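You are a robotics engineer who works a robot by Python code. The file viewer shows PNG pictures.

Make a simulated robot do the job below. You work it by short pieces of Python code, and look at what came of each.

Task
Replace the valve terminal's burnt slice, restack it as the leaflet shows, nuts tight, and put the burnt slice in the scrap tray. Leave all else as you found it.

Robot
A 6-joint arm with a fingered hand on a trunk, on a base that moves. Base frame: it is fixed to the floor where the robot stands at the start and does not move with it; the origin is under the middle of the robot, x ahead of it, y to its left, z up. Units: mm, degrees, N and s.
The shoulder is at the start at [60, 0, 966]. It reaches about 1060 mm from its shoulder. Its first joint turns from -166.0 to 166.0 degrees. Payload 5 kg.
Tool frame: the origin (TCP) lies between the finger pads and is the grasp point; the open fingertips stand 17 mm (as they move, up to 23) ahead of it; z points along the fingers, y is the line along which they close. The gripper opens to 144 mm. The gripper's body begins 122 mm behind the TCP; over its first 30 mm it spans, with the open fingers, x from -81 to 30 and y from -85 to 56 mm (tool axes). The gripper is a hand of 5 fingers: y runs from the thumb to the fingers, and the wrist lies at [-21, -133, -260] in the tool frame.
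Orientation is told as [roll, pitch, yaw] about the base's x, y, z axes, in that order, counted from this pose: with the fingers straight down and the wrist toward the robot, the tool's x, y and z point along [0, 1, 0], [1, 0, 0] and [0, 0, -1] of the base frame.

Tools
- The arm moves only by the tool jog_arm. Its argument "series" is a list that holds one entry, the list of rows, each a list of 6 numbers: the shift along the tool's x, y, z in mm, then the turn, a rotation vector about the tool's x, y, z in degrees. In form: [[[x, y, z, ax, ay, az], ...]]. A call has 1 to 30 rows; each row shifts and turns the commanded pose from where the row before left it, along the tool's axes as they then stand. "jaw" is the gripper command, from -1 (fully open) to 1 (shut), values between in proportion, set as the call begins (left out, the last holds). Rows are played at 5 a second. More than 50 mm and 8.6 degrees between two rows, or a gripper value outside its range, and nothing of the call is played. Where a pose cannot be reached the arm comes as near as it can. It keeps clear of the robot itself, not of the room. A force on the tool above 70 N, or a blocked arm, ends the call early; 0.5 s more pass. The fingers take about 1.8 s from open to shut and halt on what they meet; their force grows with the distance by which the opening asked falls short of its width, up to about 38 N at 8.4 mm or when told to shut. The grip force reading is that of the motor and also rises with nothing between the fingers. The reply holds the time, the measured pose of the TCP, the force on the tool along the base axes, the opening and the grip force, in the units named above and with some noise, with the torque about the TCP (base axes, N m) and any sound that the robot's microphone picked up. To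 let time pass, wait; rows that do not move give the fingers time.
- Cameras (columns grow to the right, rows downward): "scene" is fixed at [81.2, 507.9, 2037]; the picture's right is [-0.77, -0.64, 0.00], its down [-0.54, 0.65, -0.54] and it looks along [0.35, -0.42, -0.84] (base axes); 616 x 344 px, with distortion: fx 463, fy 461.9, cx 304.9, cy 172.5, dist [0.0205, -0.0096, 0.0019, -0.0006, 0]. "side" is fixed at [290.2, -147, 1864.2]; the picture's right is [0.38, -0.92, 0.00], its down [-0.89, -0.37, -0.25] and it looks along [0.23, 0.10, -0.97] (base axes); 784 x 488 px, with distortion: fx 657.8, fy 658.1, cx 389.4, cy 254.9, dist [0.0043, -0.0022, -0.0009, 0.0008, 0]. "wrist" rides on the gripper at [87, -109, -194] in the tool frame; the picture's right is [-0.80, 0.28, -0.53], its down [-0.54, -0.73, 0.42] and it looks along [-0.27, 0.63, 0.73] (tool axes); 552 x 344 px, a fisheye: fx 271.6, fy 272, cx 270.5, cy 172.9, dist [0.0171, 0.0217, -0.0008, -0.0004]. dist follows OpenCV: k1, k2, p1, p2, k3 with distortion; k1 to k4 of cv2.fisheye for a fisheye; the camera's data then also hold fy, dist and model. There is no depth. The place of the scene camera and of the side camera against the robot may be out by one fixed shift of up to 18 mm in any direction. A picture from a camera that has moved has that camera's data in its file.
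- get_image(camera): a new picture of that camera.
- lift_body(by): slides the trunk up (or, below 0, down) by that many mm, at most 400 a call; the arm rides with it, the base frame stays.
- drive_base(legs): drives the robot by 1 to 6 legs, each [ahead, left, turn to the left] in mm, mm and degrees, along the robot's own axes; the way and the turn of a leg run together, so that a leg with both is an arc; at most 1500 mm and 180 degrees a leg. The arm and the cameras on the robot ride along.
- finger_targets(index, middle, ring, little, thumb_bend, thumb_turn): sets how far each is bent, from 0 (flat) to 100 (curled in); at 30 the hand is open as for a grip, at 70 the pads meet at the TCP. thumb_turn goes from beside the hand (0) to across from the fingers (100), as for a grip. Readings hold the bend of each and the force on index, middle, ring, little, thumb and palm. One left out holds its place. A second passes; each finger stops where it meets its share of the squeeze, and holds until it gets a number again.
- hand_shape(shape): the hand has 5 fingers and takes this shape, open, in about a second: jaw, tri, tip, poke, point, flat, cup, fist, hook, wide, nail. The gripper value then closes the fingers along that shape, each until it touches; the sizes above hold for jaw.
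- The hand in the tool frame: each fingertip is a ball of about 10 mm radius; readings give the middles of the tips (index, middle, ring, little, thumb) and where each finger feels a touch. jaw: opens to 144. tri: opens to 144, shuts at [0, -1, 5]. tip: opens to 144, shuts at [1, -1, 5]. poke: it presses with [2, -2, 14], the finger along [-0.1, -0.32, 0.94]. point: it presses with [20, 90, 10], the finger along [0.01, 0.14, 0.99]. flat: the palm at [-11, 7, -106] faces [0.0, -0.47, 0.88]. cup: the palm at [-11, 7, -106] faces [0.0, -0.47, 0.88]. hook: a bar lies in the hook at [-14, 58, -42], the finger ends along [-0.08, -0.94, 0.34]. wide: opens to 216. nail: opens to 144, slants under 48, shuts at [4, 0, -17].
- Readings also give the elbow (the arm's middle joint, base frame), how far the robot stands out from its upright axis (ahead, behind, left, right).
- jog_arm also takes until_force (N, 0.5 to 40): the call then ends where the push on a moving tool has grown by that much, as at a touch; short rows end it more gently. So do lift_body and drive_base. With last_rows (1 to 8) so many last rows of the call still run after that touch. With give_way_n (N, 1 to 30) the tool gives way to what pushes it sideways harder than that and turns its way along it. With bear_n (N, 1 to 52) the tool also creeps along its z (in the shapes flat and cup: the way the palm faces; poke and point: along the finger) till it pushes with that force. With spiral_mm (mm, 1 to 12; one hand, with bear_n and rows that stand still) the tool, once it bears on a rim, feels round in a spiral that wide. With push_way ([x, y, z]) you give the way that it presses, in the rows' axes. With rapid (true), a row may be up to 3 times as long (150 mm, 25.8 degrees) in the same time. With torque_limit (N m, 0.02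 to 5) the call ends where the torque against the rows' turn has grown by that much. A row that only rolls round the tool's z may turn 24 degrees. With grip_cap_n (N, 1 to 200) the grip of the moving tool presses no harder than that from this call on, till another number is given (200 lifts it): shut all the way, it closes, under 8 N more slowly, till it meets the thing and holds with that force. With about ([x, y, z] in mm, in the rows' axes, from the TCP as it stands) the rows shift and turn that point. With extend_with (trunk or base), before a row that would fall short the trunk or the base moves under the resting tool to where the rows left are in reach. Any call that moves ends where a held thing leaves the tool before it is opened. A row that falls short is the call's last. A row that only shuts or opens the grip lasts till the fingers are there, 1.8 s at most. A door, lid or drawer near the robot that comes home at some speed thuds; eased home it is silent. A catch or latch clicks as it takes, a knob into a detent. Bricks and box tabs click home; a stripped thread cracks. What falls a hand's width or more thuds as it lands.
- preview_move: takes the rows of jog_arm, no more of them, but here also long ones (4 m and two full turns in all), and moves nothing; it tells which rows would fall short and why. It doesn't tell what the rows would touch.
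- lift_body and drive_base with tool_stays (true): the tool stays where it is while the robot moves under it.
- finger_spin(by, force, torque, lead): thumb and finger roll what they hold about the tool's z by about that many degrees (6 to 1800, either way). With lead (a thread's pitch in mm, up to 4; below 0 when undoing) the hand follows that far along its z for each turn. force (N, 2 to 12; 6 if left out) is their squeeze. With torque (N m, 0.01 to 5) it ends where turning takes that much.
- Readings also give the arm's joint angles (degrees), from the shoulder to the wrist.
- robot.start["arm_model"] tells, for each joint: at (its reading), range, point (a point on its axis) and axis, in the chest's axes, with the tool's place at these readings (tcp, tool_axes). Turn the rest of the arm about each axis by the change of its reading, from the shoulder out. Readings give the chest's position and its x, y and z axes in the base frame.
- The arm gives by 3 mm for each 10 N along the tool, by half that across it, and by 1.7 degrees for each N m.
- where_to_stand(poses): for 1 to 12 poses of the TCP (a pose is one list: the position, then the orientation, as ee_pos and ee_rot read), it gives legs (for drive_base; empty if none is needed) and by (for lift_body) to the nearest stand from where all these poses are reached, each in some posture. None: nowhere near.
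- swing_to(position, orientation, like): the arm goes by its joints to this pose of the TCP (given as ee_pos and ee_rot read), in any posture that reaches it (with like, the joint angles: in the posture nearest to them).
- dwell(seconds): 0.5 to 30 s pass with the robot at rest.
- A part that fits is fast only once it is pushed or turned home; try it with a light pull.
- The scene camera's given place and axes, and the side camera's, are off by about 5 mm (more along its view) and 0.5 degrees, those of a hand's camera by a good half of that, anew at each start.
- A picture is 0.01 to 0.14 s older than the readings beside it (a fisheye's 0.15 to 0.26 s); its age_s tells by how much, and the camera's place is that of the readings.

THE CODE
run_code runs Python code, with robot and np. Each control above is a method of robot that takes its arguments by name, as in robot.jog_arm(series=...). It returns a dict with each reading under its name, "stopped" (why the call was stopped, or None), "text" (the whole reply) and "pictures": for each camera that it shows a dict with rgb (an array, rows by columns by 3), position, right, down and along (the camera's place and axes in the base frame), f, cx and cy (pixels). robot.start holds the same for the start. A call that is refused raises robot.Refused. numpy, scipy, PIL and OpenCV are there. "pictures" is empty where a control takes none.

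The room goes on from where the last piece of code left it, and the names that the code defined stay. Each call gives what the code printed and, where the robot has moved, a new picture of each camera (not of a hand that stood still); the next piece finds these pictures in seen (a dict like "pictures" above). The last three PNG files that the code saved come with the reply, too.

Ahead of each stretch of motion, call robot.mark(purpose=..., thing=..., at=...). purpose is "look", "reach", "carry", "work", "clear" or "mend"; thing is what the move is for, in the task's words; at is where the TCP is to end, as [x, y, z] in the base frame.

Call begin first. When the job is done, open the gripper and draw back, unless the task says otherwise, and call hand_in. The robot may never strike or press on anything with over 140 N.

Request:
begin()

```text
The code runs in /workdir/runs/start0.
time: 0.0
ee_pos: [358.0, -389.7, 1083.6]
ee_rot: [0.1, 0.0, 0.0]
force: [-0.1, -0.1, 0.9]
wrist_torque: [-0.04, 0.01, -0.03]
finger_gap: 143.7
grasp_force: 0.0
shape: jaw
bend: [30.0, 30.0, 30.0, 30.0, 30.0, 97.0]
finger forces: [0.0, 0.0, 0.1, 0.0, 0.1, 0.0]
fingertips: [[9.6, 80.7, 5.1], [-16.4, 81.4, 5.5], [-38.8, 83.0, 0.6], [-61.3, 80.6, -26.5], [0.0, -82.7, 3.4]]
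joint angles: [68.1, -1.4, 0.0, 93.6, 8.8, 89.7, -100.0]
elbow: [73.0, -29.0, 1321.4]
trunk travel left (down, up): [-375.0, 215.0]
robot x, y, heading: [2.6, 0.8, 0.1]
stands out: [466.0, 319.0, 319.0, 478.0]
chest position: [0.4, -0.6, 965.6]
chest axes: [[1.0, 0.0, -0.0001], [0.0, 1.0, 0.0006], [0.0001, -0.0006, 1.0]]
at 0 s; pictures: scene, wrist, side
```

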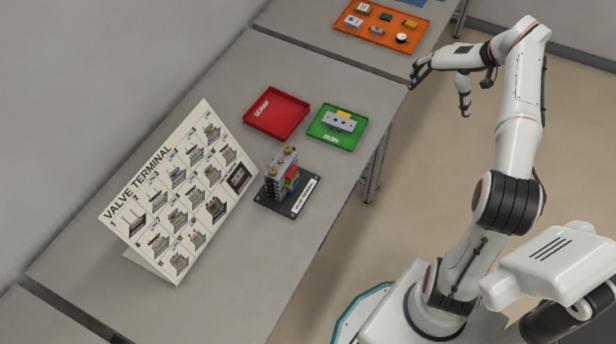

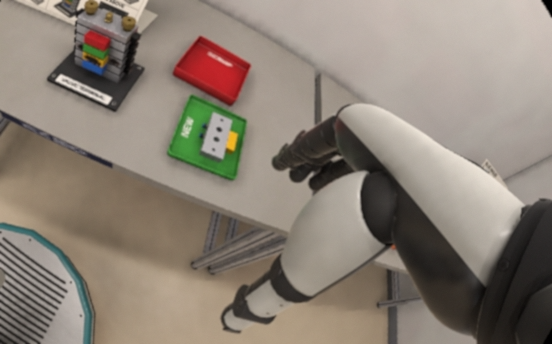

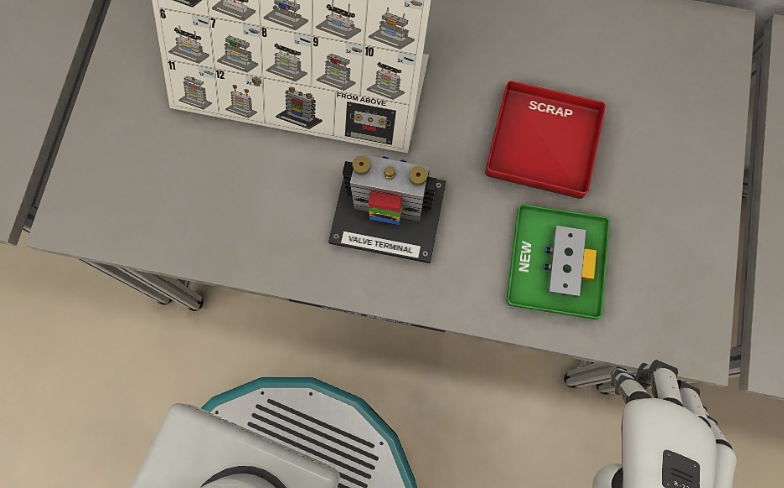

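```python
from PIL import Image
import cv2, json
print(robot.start.keys())
for k,v in robot.start.items():
    if k not in('pictures','text'): print(k,v)
P=robot.start['pictures']
for c,p in P.items():
    print(c,{k:v for k,v in p.items() if k!='rgb'})
def crop(p,box,s,name):
    im=Image.fromarray(p['rgb'] if isinstance(p,dict) else p).crop(box)
    im=im.resize((int(im.width*s),int(im.height*s)),Image.LANCZOS); im.save(name)
crop(P['side'],(140,0,450,170),5,'a.png')
crop(P['scene'],(90,90,330,300),6,'b.png')
crop(P['side'],(310,130,630,330),5,'c.png')
```

```text
dict_keys(['stopped', 'text', 'time', 'ee_pos', 'ee_rot', 'force', 'wrist_torque', 'finger_gap', 'grasp_force', 'shape', 'bend', 'finger forces', 'fingertips', 'joint angles', 'elbow', 'trunk travel left (down, up)', 'robot x, y, heading', 'stands out', 'chest position', 'chest axes', 'pictures', 'arm_model'])
stopped None
time 0.0
ee_pos [358.0, -389.7, 1083.6]
ee_rot [0.1, 0.0, 0.0]
force [-0.1, -0.1, 0.9]
wrist_torque [-0.04, 0.01, -0.03]
finger_gap 143.7
grasp_force 0.0
shape jaw
bend [30.0, 30.0, 30.0, 30.0, 30.0, 97.0]
finger forces [0.0, 0.0, 0.1, 0.0, 0.1, 0.0]
fingertips [[9.6, 80.7, 5.1], [-16.4, 81.4, 5.5], [-38.8, 83.0, 0.6], [-61.3, 80.6, -26.5], [0.0, -82.7, 3.4]]
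joint angles [68.1, -1.4, 0.0, 93.6, 8.8, 89.7, -100.0]
elbow [73.0, -29.0, 1321.4]
trunk travel left (down, up) [-375.0, 215.0]
robot x, y, heading [2.6, 0.8, 0.1]
stands out [466.0, 319.0, 319.0, 478.0]
chest position [0.4, -0.6, 965.6]
chest axes [[1.0, 0.0, -0.0001], [0.0, 1.0, 0.0006], [0.0001, -0.0006, 1.0]]
arm_model {'at': [68.14, -1.39, 0.0, 93.58, 8.83, 89.67, -99.97], 'range': [[-164.0, 164.0], [-84.0, 118.0], [0.0, 0.0], [2.0, 147.0], [-164.0, 164.0], [-164.0, 164.0], [-172.0, 172.0]], 'point': [[59.9, 0.4, -171.4], [59.9, 0.5, 0.3], [58.9, 3.0, 106.3], [71.2, -27.6, 354.8], [120.6, -150.8, 389.0], [224.4, -409.5, 378.5], [266.5, -409.5, 322.6]], 'axis': [[0.0001, -0.0006, -1.0], [0.9281, 0.3723, -0.0001], [0.0, 0.0, 0.0], [0.9281, 0.3723, -0.0001], [0.3721, -0.9274, -0.0377], [0.9821, -0.1499, 0.114], [0.6019, -0.0006, -0.7986]], 'slides': [False, False, False, False, False, False, False], 'tcp': [357.7, -388.4, 118.3], 'tool_axes': [[0.0, 1.0, -0.0007], [1.0, 0.0, 0.0001], [0.0001, -0.0007, -1.0]]}
scene {'position': array([  81.2,  507.9, 2037. ]), 'right': array([-0.7686, -0.6398,  0.    ]), 'down': array([-0.5371,  0.6452, -0.5434]), 'along': array([ 0.3476, -0.4176, -0.8395]), 'f': 463.0, 'cx': 304.9, 'cy': 172.5, 'fy': 461.9, 'dist': array([ 0.0205, -0.0096,  0.0019, -0.0006,  0.    ]), 'model': 'radial', 'age_s': 0.026}
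wrist {'position': array([ 248.8, -304.9, 1276.8]), 'right': array([ 0.2833, -0.7962,  0.5347]), 'down': array([-0.7261, -0.5423, -0.4228]), 'along': array([ 0.6265, -0.2684, -0.7317]), 'f': 271.6, 'cx': 270.5, 'cy': 172.9, 'fy': 272.0, 'dist': array([ 0.0171,  0.0217, -0.0008, -0.0004]), 'model': 'fisheye', 'age_s': 0.244}
side {'position': array([ 290.2, -147. , 1864.2]), 'right': array([ 0.3826, -0.9239,  0.    ]), 'down': array([-0.8937, -0.3701, -0.2538]), 'along': array([ 0.2345,  0.0971, -0.9673]), 'f': 657.8, 'cx': 389.4, 'cy': 254.9, 'fy': 658.1, 'dist': array([ 0.0043, -0.0022, -0.0009,  0.0008,  0.    ]), 'model': 'radial', 'age_s': 0.034}
at 0 s; pictures: a.png, b.png, c.png
```

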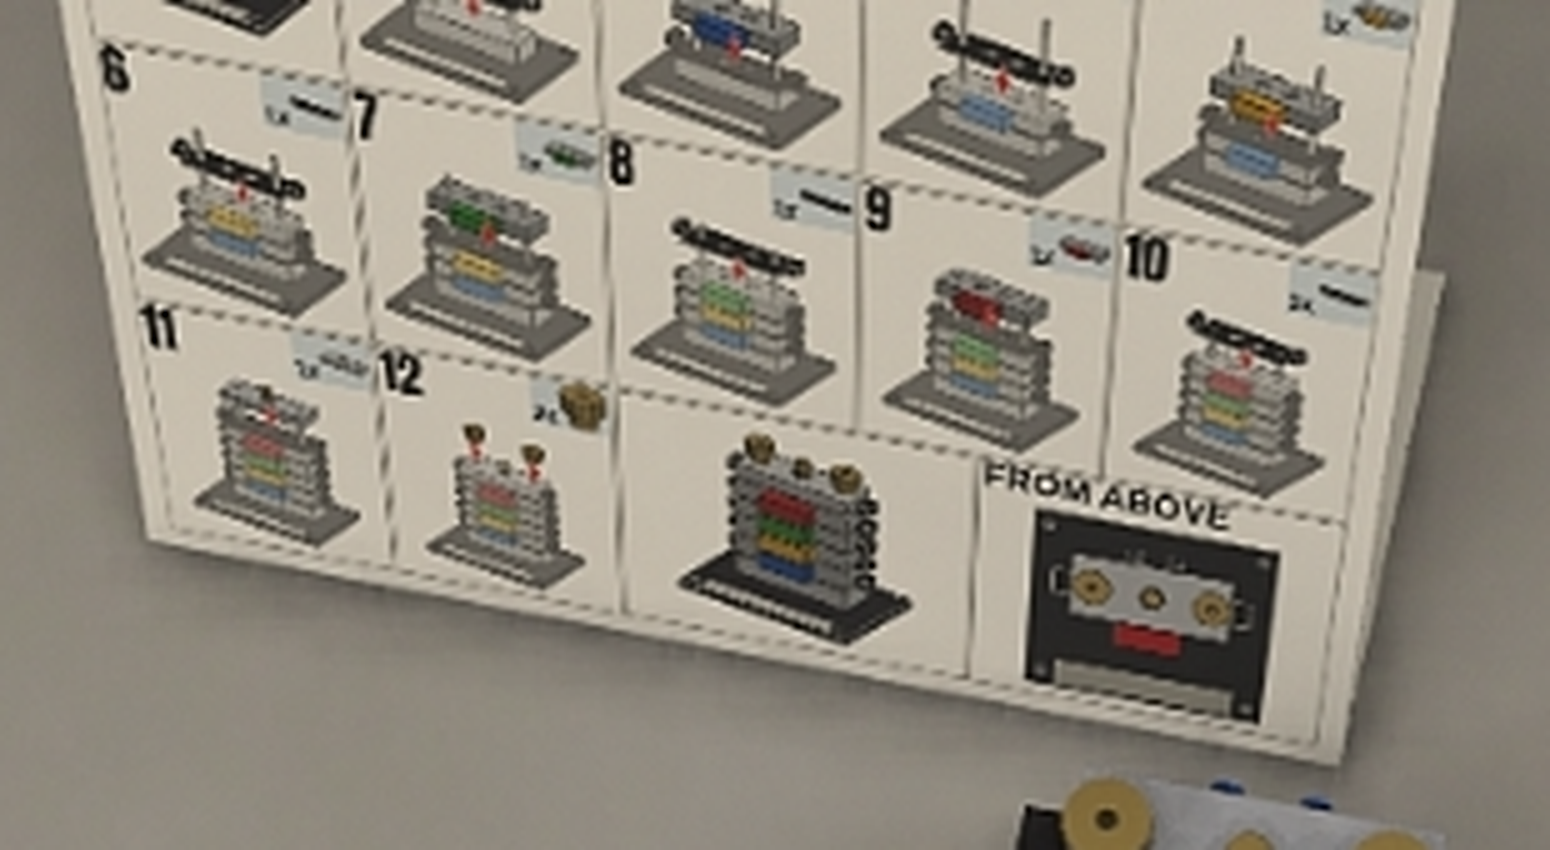

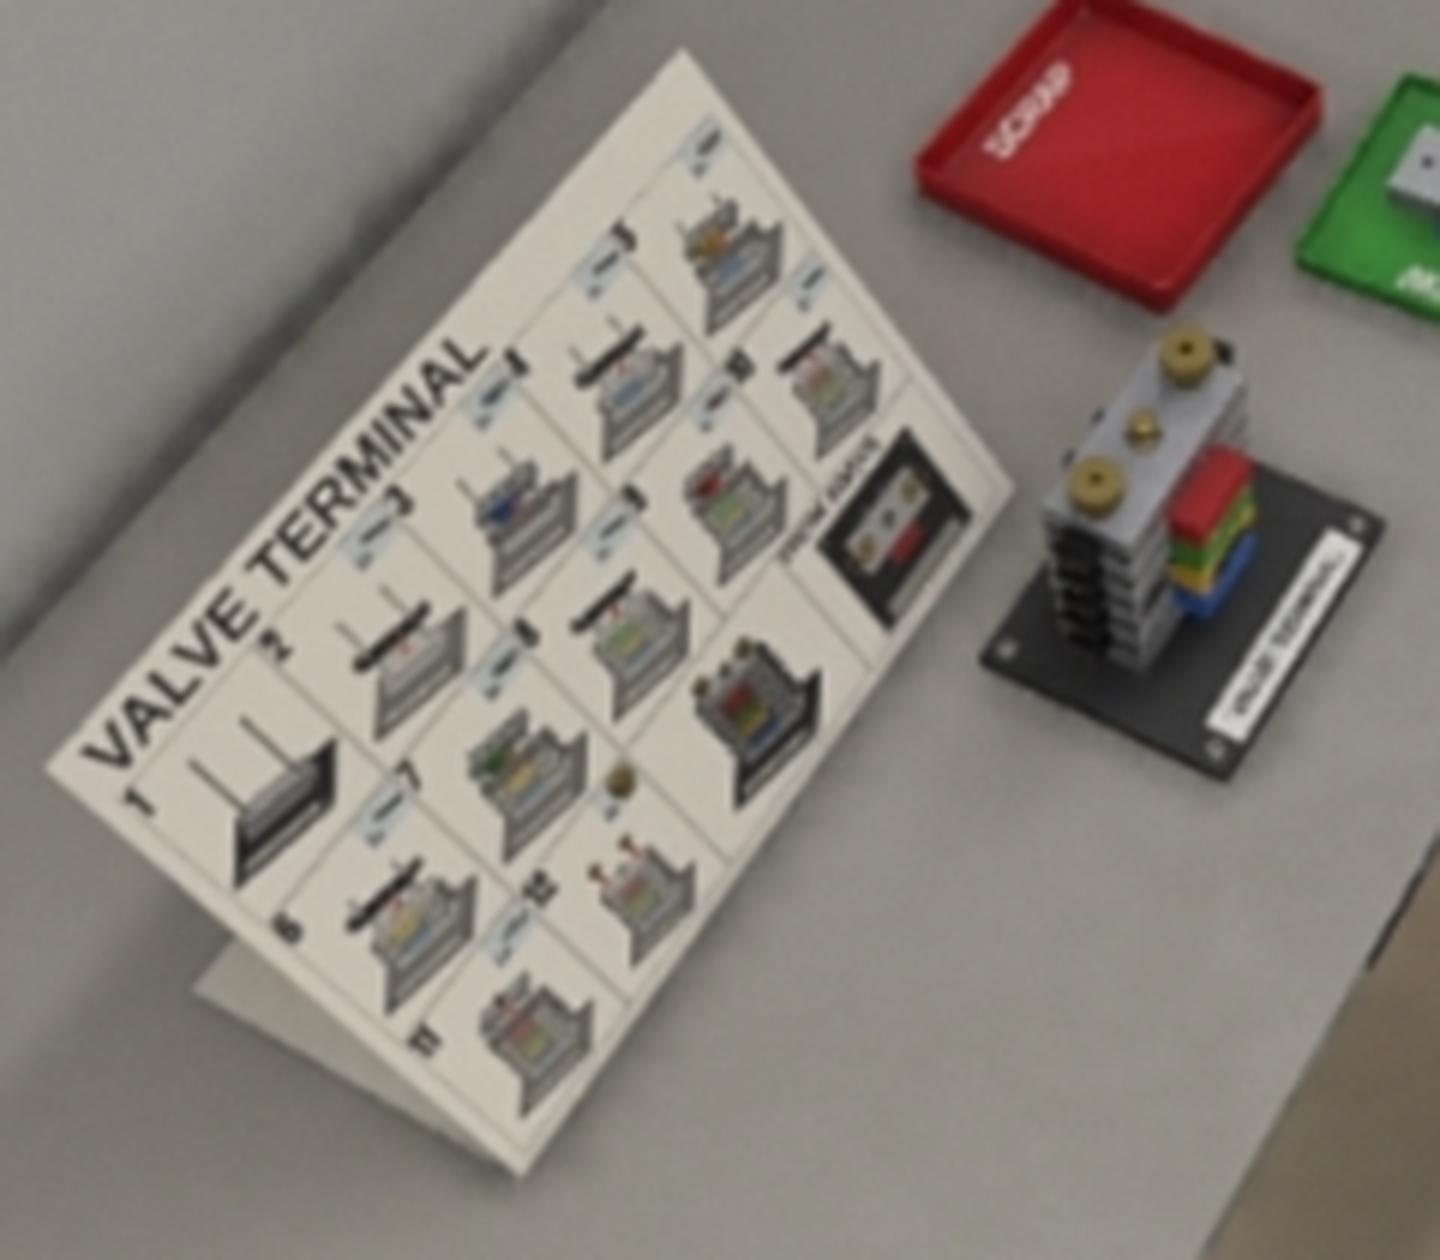

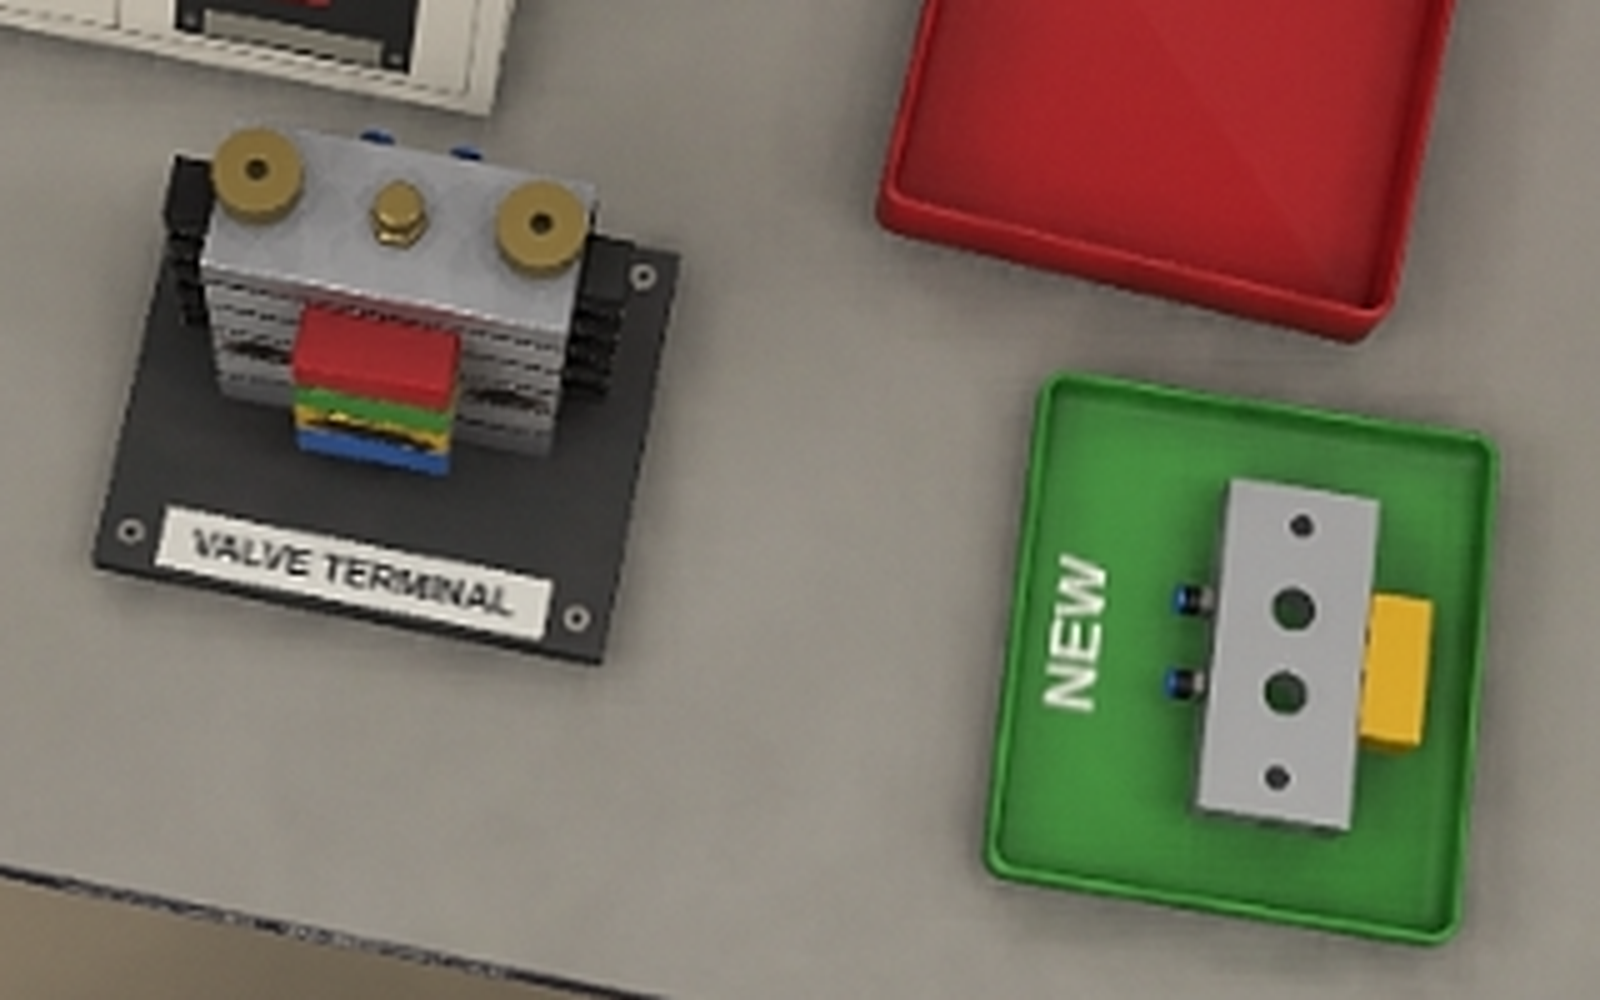

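```python
def avg(cam,n=8):
    L=[]
    for i in range(n):
        r=robot.get_image(camera=cam); p=r['pictures'][cam]; L.append(p['rgb'].astype(float))
    q=dict(p); q['rgb']=np.clip(np.mean(L,0)+.5,0,255).astype(np.uint8); return q
A={c:avg(c,10) for c in ['scene','side','wrist']}
print(r if False else '')
crop(A['side'],(320,140,460,270),10,'a.png')
crop(A['scene'],(245,135,330,225),14,'b.png')
crop(A['wrist'],(30,0,270,190),6,'c.png')
```

```text
at 0 s; pictures: a.png, b.png, c.png
```

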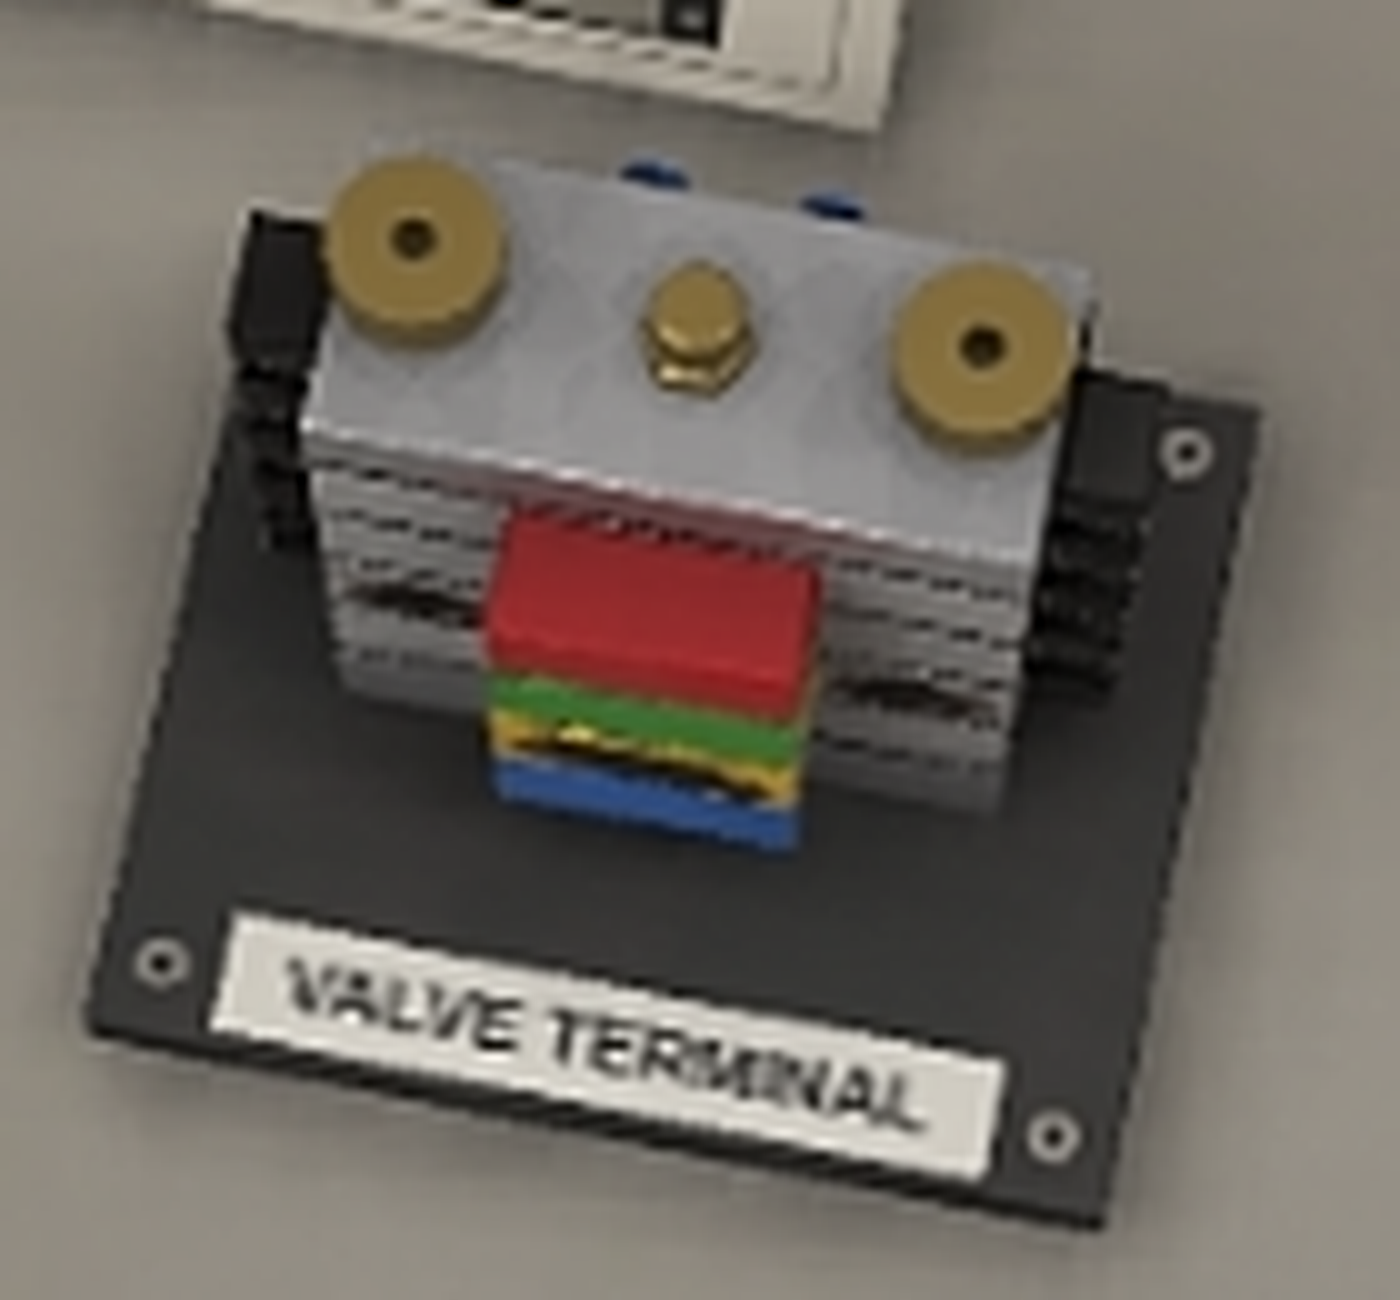

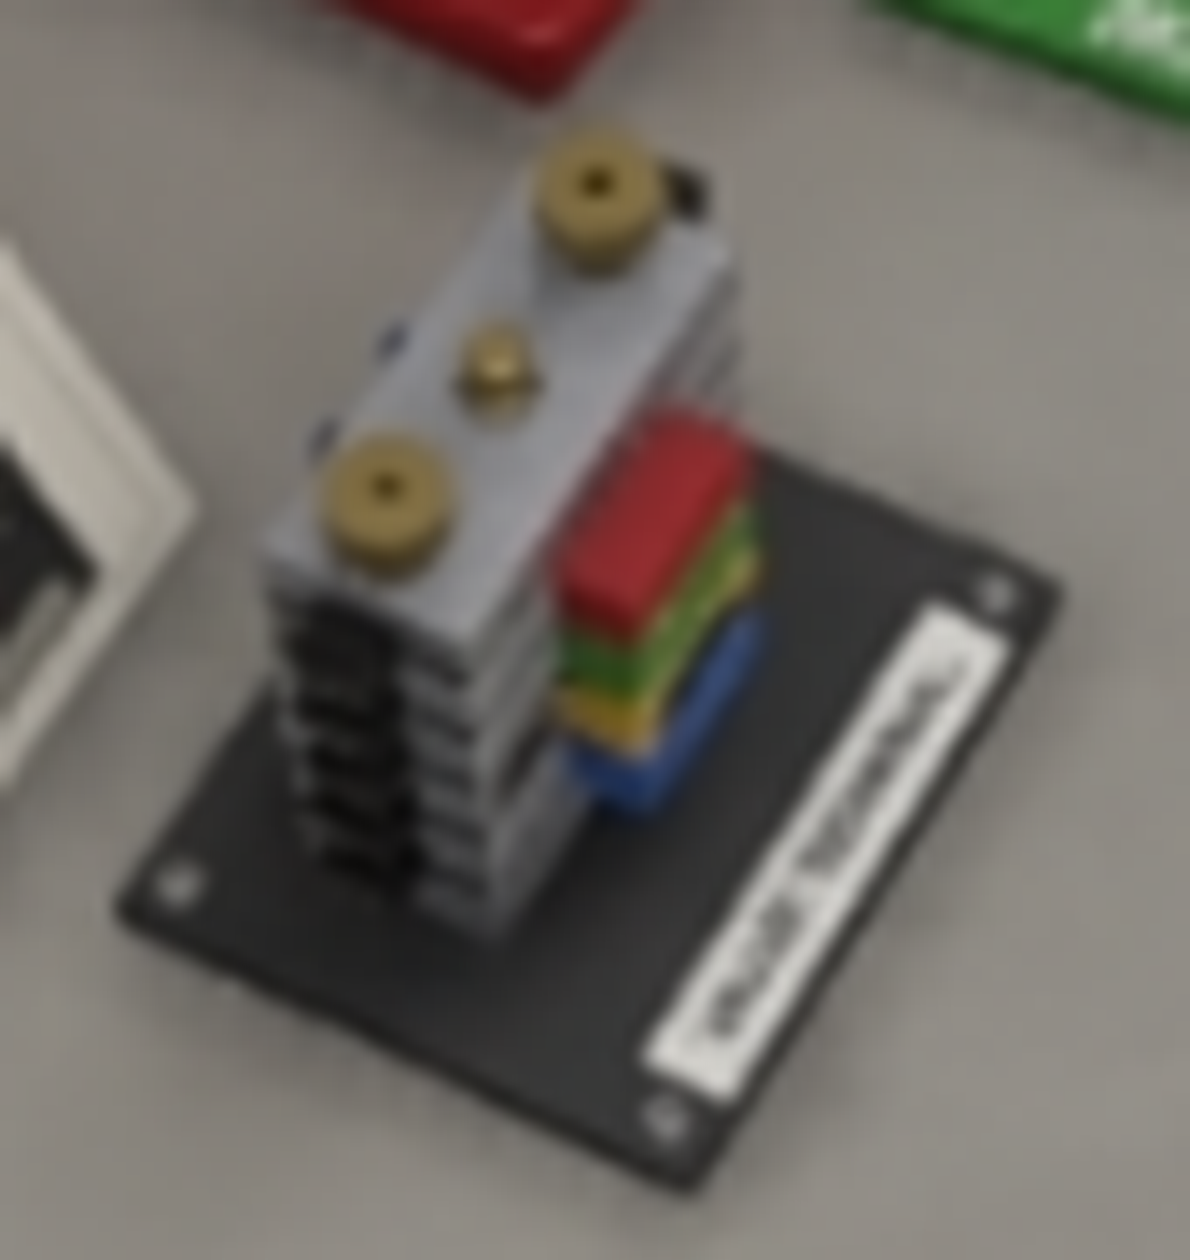

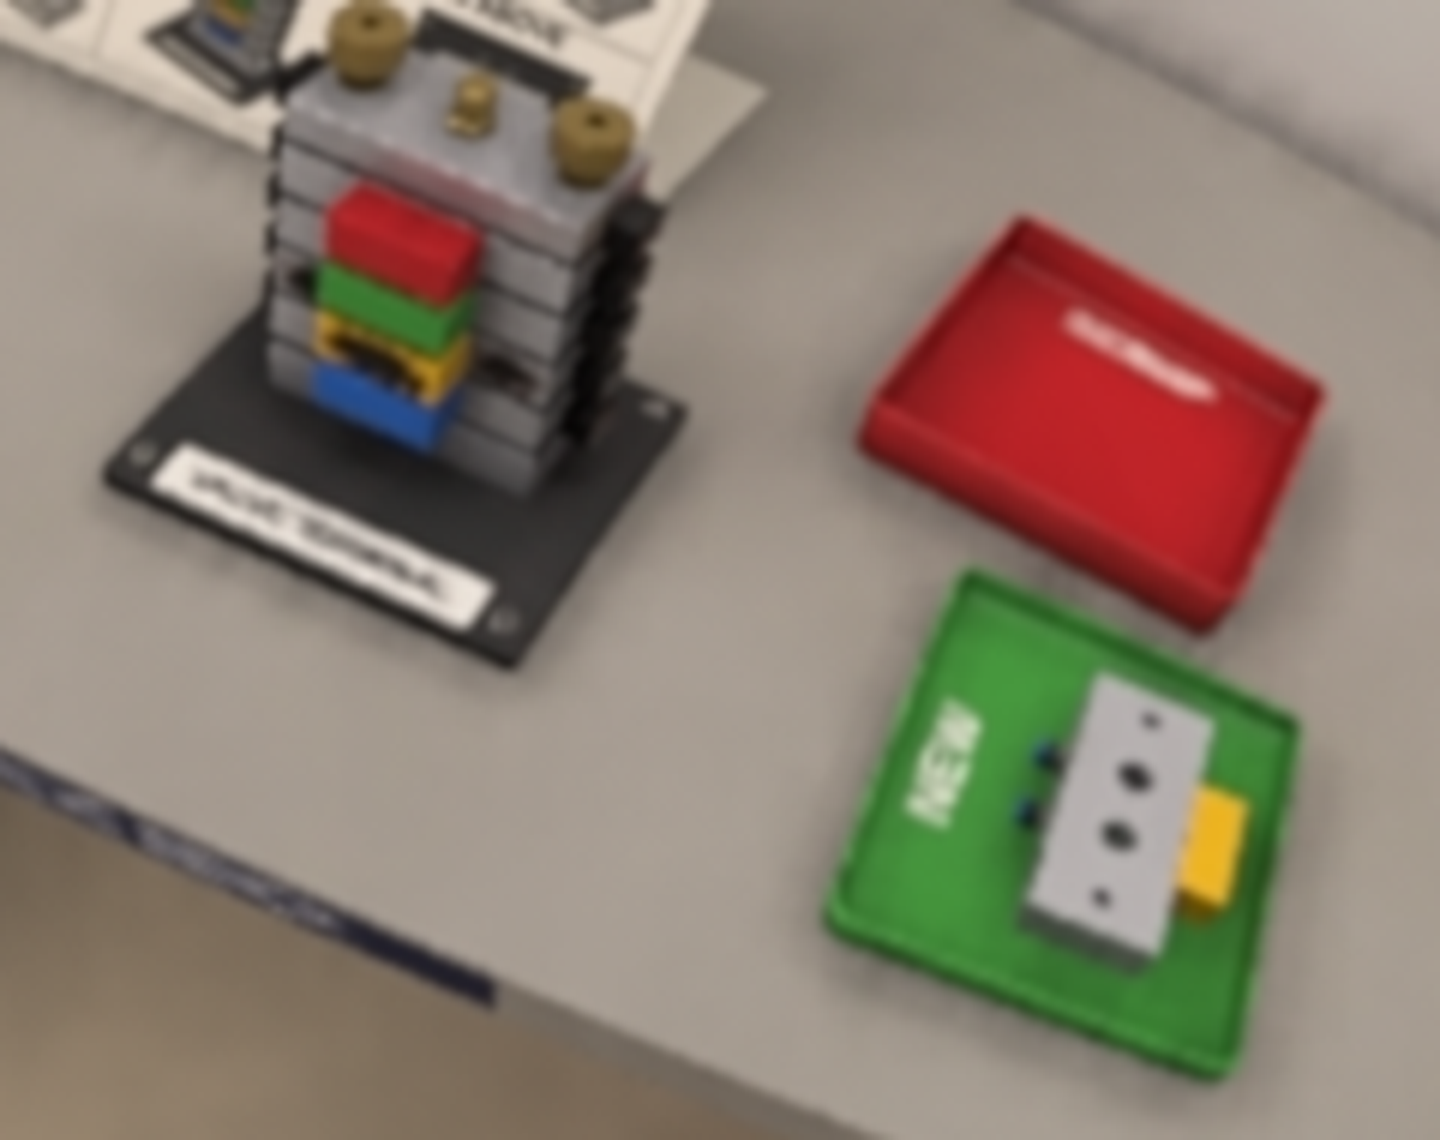

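```python
from scipy.optimize import least_squares
from scipy.spatial.transform import Rotation as Ro
np.set_printoptions(precision=2,suppress=True,linewidth=150)
def Kof(p): return np.array([[p['f'],0,p['cx']],[0,p['fy'],p['cy']],[0,0,1.]])
def Rc(p): return np.array([p['right'],p['down'],p['along']],float)
def ray(p,uv):
    a=np.array(uv,float).reshape(1,1,2)
    if p['model']=='fisheye': n=cv2.fisheye.undistortPoints(a,Kof(p),np.array(p['dist'],float))
    else: n=cv2.undistortPoints(a,Kof(p),np.array(p['dist'],float))
    d=Rc(p).T@np.array([*n.ravel(),1.]); return np.array(p['position'],float),d/np.linalg.norm(d)
def proj(p,X):
    X=np.atleast_2d(np.array(X,float)); c=(X-p['position'])@Rc(p).T
    if p['model']=='fisheye':
        r=np.hypot(c[:,0],c[:,1]); th=np.arctan2(r,c[:,2]); k=p['dist']
        td=th*(1+k[0]*th**2+k[1]*th**4+k[2]*th**6+k[3]*th**8)
        return np.c_[p['f']*td*c[:,0]/r+p['cx'],p['fy']*td*c[:,1]/r+p['cy']]
    u,_=cv2.projectPoints(c,np.zeros(3),np.zeros(3),Kof(p),np.array(p['dist'],float)); return u.reshape(-1,2)
def tri(obs):
    M=np.zeros((3,3));b=np.zeros(3)
    for p,uv in obs:
        o,d=ray(p,uv); Q=np.eye(3)-np.outer(d,d); M+=Q;b+=Q@o
    X=np.linalg.solve(M,b); return X,[np.round(proj(p,X)[0]-uv,1).tolist() for p,uv in obs]
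def onz(p,uv,z):
    o,d=ray(p,uv); return o+d*(z-o[2])/d[2]
def cu(xy,o,s): return np.array(xy)/s+o-0.5
sd=lambda x,y:cu((x,y),(320,140),10); sc=lambda x,y:cu((x,y),(245,135),14); wr=lambda x,y:cu((x,y),(30,0),6); s5=lambda x,y:cu((x,y),(310,130),5)
pts={'nutL':dict(side=sd(413,238),scene=sc(387,486),wrist=wr(370,22)),
'nutR':dict(side=sd(983,346),scene=sc(597,183),wrist=wr(597,122)),
'FL':dict(side=sd(161,962),scene=sc(665,1117),wrist=wr(143,455)),
'FR':dict(side=sd(1053,1135),scene=sc(996,592),wrist=wr(503,620)),
'BR':dict(side=sd(1186,452),wrist=wr(655,407)),
'epFL':dict(side=sd(303,428),scene=sc(462,635),wrist=wr(290,105)),
'epFR':dict(side=sd(1033,565),scene=sc(728,255),wrist=wr(572,225)),
'newfar':dict(side=s5(1301,525),wrist=wr(1151,720)),
'newnear':dict(side=s5(1277,777),wrist=wr(1102,898)),
}
for k,v in pts.items():
    print(k,*tri([(A[c],u) for c,u in v.items()]))
    if 'scene' in v: print('    fixed',*tri([(A[c],u) for c,u in v.items() if c!='wrist']))
crop(A['scene'],(235,75,385,160),9,'a.png')
crop(A['side'],(480,190,630,330),9,'b.png')
crop(A['side'],(260,70,420,160),10,'c.png')
```

```text
nutL [611.16  27.51 964.89] [[2.3, 7.3], [-3.3, -1.0], [-1.1, -1.4]]
    fixed [605.71  30.22 978.06] [[-1.2, 6.5], [-2.8, -2.0]]
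nutR [627.77 -55.61 964.88] [[2.3, 7.1], [-3.1, -1.0], [-1.3, -1.3]]
    fixed [622.02 -51.7  977.96] [[-1.3, 6.3], [-2.6, -1.9]]
FL [530.03  44.19 819.55] [[2.4, 7.1], [-3.4, -0.9], [-1.2, -1.3]]
    fixed [525.48  47.08 835.09] [[-1.1, 6.3], [-3.0, -1.8]]
FR [ 558.54 -102.52  821.5 ] [[2.3, 7.0], [-3.1, -1.0], [-1.4, -1.2]]
    fixed [553.73 -97.68 836.33] [[-1.1, 6.3], [-2.9, -1.7]]
BR [696.3  -70.86 800.18] [[0.7, -0.2], [-0.6, -0.0]]
epFL [586.24  34.67 941.49] [[2.9, 7.0], [-3.2, -0.7], [-1.2, -1.7]]
    fixed [580.4   37.71 957.06] [[-1.1, 6.0], [-2.7, -1.8]]
epFR [606.07 -71.11 943.61] [[1.0, 6.9], [-3.0, -1.3], [-0.8, -0.9]]
    fixed [602.63 -68.51 952.16] [[-1.3, 6.4], [-2.7, -1.9]]
newfar [ 692.39 -308.67  815.48] [[2.4, 0.2], [-1.6, -0.5]]
newnear [ 609.16 -329.43  812.15] [[2.5, 0.3], [-1.8, -0.5]]
at 0 s; pictures: a.png, b.png, c.png
```

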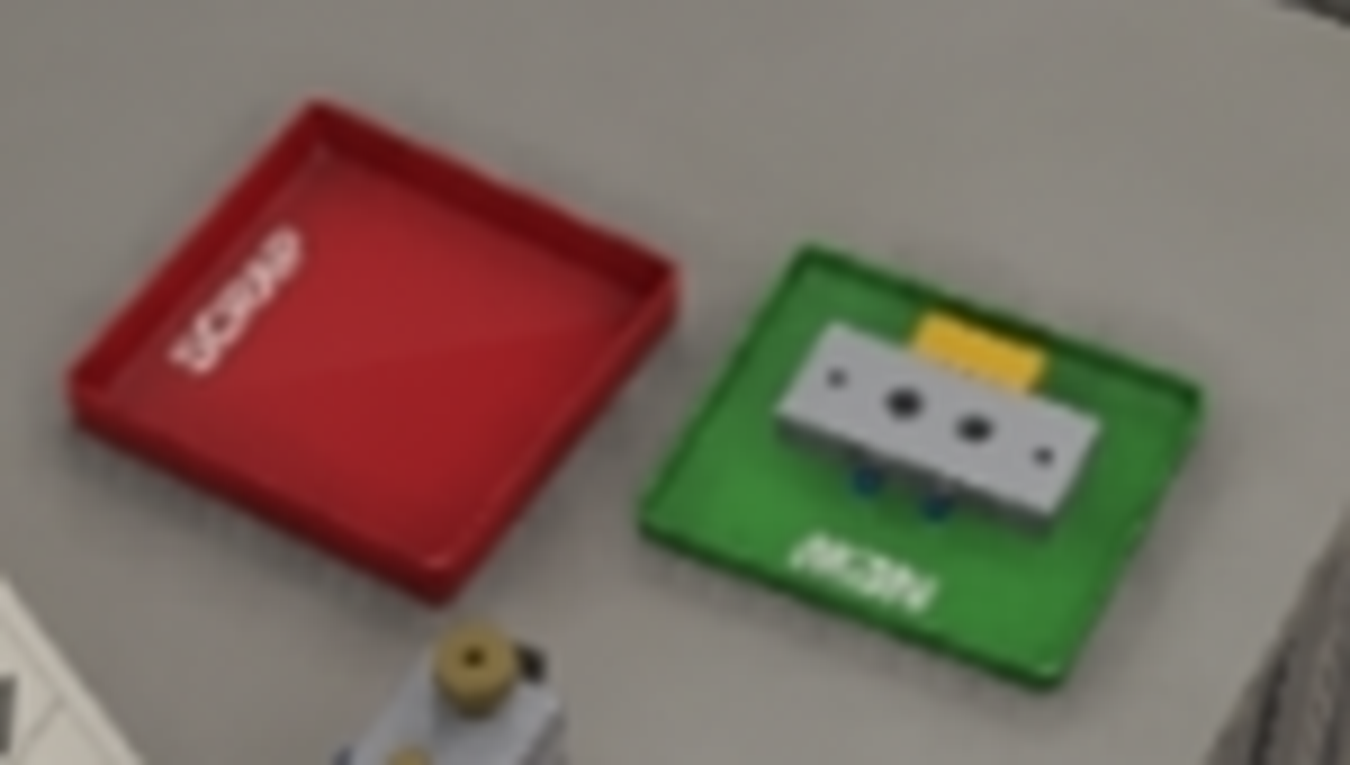

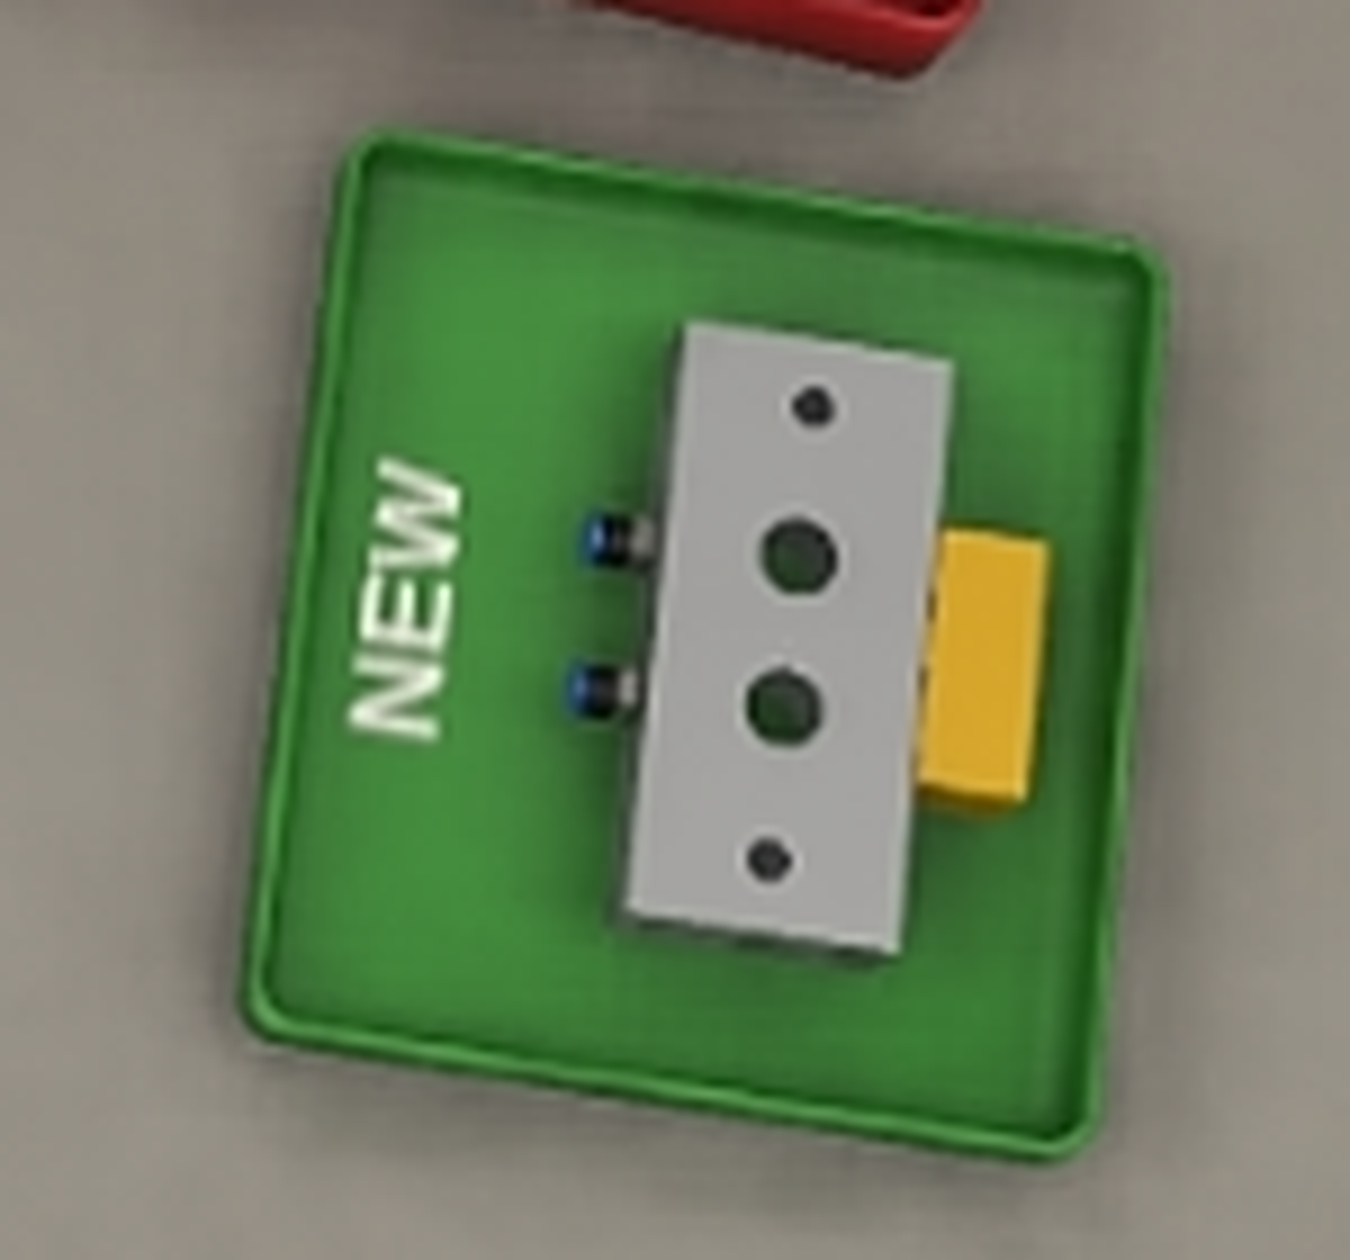

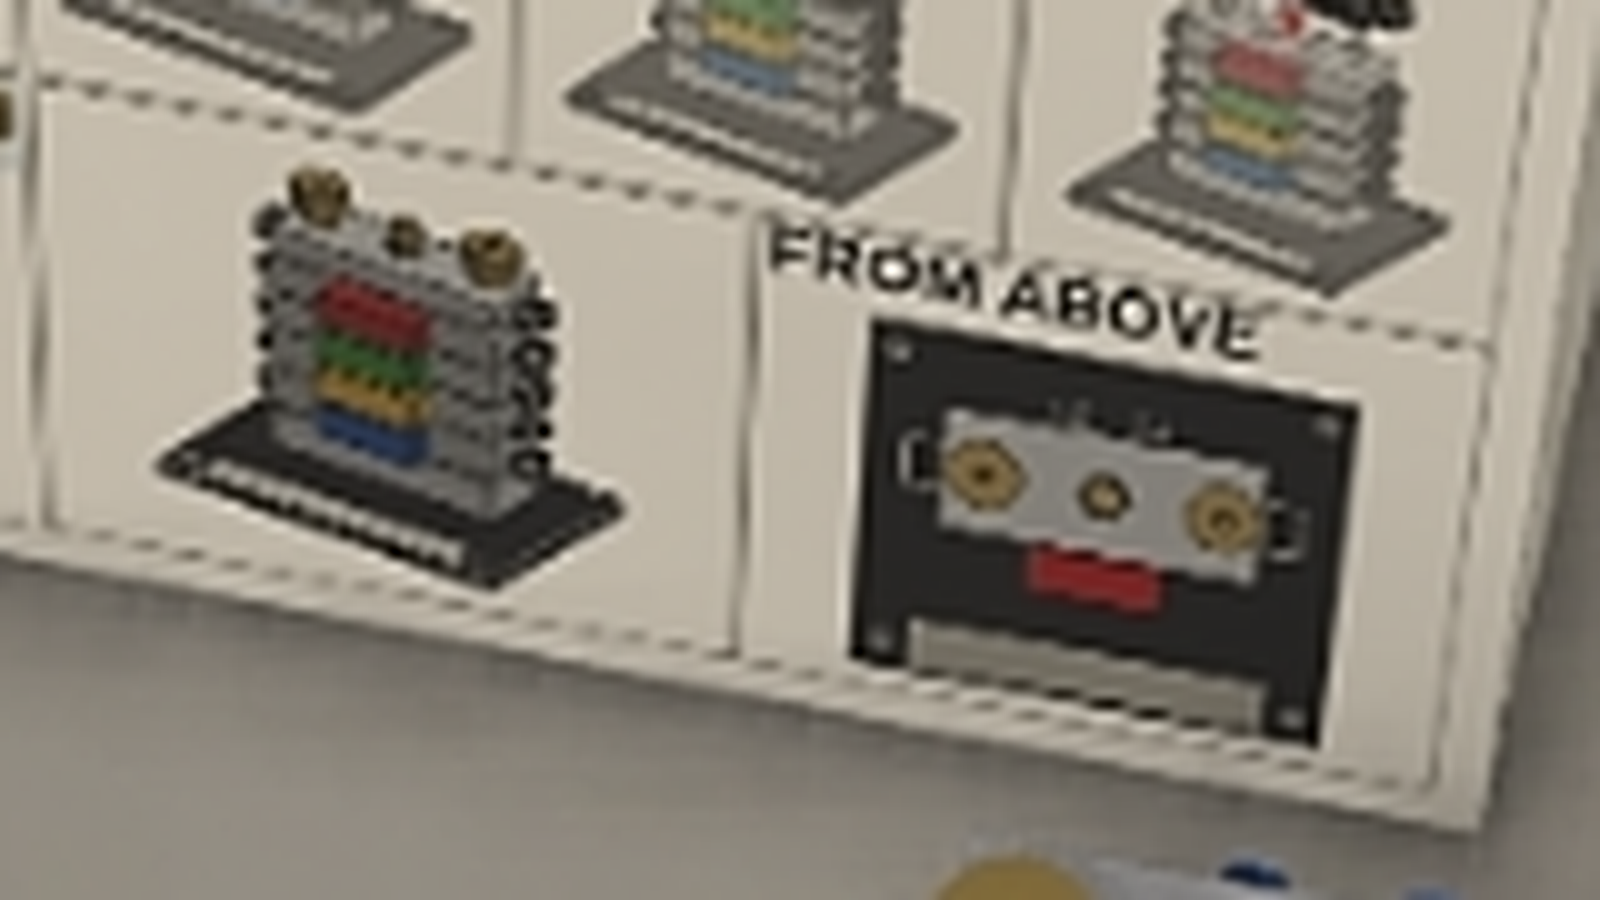

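```python
R0=np.array([[0,1,0],[1,0,0],[0,0,-1.]]).T
def Rof(e): return Ro.from_euler('xyz',e,degrees=True).as_matrix()@R0
def eul(R): return Ro.from_matrix(R@R0.T).as_euler('xyz',degrees=True)
def adj(p,d):
    # d: shift(3, camera axes), rotvec deg (camera axes)
    q=dict(p); R=Rc(p); U,_,Vt=np.linalg.svd(R); R=U@Vt
    q['position']=np.array(p['position'],float)+R.T@d[:3]
    Rn=Ro.from_rotvec(np.radians(d[3:6])).as_matrix().T@R
    q['right'],q['down'],q['along']=Rn; return q
s9=lambda x,y:cu((x,y),(480,190),9); c9=lambda x,y:cu((x,y),(235,75),9)
pts['newfar']=dict(side=s9(813,406),scene=c9(837,378),wrist=wr(1151,720))
pts['newnear']=dict(side=s9(769,860),scene=c9(1044,455),wrist=wr(1102,898))
pts['newb1']=dict(side=s9(799,556),scene=c9(904,403),wrist=wr(1135,777))
pts['newb2']=dict(side=s9(784,707),scene=c9(974,428),wrist=wr(1119,835))
pts['leafBR']=dict(side=cu((1340,765),(140,0),5),scene=cu((1015,490),(90,90),6))
pts['leafBL']=dict(side=cu((147,541),(140,0),5),scene=cu((522,1178),(90,90),6))
views={c:A[c] for c in A}
def BA(pts,views,verbose=True):
    names=list(pts); X0=np.array([tri([(views[c],u) for c,u in pts[n].items()])[0] for n in names])
    def cams(x):
        out={}
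        for c,p in views.items():
            if c=='scene': q=adj(p,x[3:9]); q['position']=q['position']+x[:3]
            elif c=='side': q=adj(p,x[9:15]); q['position']=q['position']+x[:3]
            else: q=adj(p,x[15:21])
            out[c]=q
        return out
    def res(x):
        C=cams(x); X=dict(zip(names,x[21:].reshape(-1,3))); r=[x[:3]/9,x[3:6]/[4,4,7],x[6:9]/.4,x[9:12]/[4,4,7],x[12:15]/.4,x[15:18]/2.5,x[18:21]/.25]
        for n in names:
            for c,u in pts[n].items(): r.append((proj(C[c],X[n])[0]-u)/(0.8 if n[:2] in('ep','le') else .3))
        for a,b in [('nutL','nutR'),('FL','FR'),('FR','BR'),('epFL','epFR'),('newfar','newnear'),('newb1','newb2'),('newb1','newfar'),('leafBR','leafBL')]:
            r.append([(X[a][2]-X[b][2])/.2])
        return np.concatenate(r)
    s=least_squares(res,np.r_[np.zeros(21),X0.ravel()],loss='soft_l1',f_scale=2)
    X=dict(zip(names,s.x[21:].reshape(-1,3))); C=cams(s.x)
    if verbose:
        print(s.x[:21],s.cost)
        for n in names: print(n,X[n],{c:np.round(proj(C[c],X[n])[0]-u,1).tolist() for c,u in pts[n].items()})
    return X,C,s.x[:21]
X,C,cx_=BA(pts,views)
print(np.linalg.norm(X['nutL']-X['nutR']),np.linalg.norm(X['newfar']-X['newnear']))
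zt=X['leafBL'][2]
for n,uv in dict(tFL=(27,246),tFR=(727,384),tBR=(755,12),scrap1=(510,82),scrap2=(606,102),scrap3=(590,196),scrap4=(486,176)).items(): print(n,onz(C['side'],uv,zt))
```

```text
[ 0.27 -4.8  -3.02 -1.35  0.11 -0.52  0.13 -0.36  0.09  1.46  1.67  0.82 -0.46  0.03 -0.3  -0.17 -0.28 -0.28 -0.07 -0.11  0.13] 5.927204025181511
nutL [610.49  24.3  964.41] {'side': [0.0, 0.0], 'scene': [-0.0, 0.1], 'wrist': [-0.0, -0.0]}
nutR [627.27 -58.53 964.4 ] {'side': [0.1, -0.0], 'scene': [0.0, 0.0], 'wrist': [-0.1, -0.0]}
FL [529.15  40.59 820.69] {'side': [-0.0, 0.1], 'scene': [0.0, -0.1], 'wrist': [-0.0, -0.2]}
FR [ 558.69 -105.35  820.72] {'side': [-0.0, 0.1], 'scene': [-0.2, 0.0], 'wrist': [0.1, -0.0]}
BR [677.13 -81.48 820.74] {'side': [-0.0, -0.1], 'wrist': [-0.0, 0.2]}
epFL [584.81  31.32 942.31] {'side': [0.4, -0.0], 'scene': [0.3, 0.3], 'wrist': [-0.3, -0.6]}
epFR [606.23 -74.45 942.32] {'side': [-0.9, -0.1], 'scene': [0.1, -0.3], 'wrist': [0.8, 0.8]}
newfar [ 675.18 -311.26  833.62] {'side': [0.0, 0.0], 'scene': [-0.1, -0.1], 'wrist': [-0.1, 0.1]}
newnear [ 593.1  -331.13  833.62] {'side': [-0.0, -0.0], 'scene': [0.0, -0.0], 'wrist': [0.0, 0.0]}
newb1 [ 647.73 -317.97  833.61] {'side': [-0.0, 0.0], 'scene': [0.1, -0.0], 'wrist': [0.0, -0.1]}
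newb2 [ 620.49 -324.55  833.62] {'side': [0.0, -0.0], 'scene': [0.0, 0.1], 'wrist': [0.0, 0.0]}
leafBR [713.59 -11.28 813.  ] {'side': [-0.0, 0.1], 'scene': [-0.1, -0.1]}
leafBL [629.97 403.05 813.  ] {'side': [0.0, -0.0], 'scene': [0.0, 0.0]}
84.51222993359363 84.4451391111471
tFL [317.84 503.08 813.  ]
tFR [ 547.68 -619.55  813.  ]
tBR [1208.37 -486.34  813.  ]
scrap1 [ 906.38 -126.66  813.  ]
scrap2 [ 934.91 -294.19  813.  ]
scrap3 [ 759.87 -323.63  813.  ]
scrap4 [ 725.74 -150.03  813.  ]
at 0 s; pictures: none, as the robot has not moved
```

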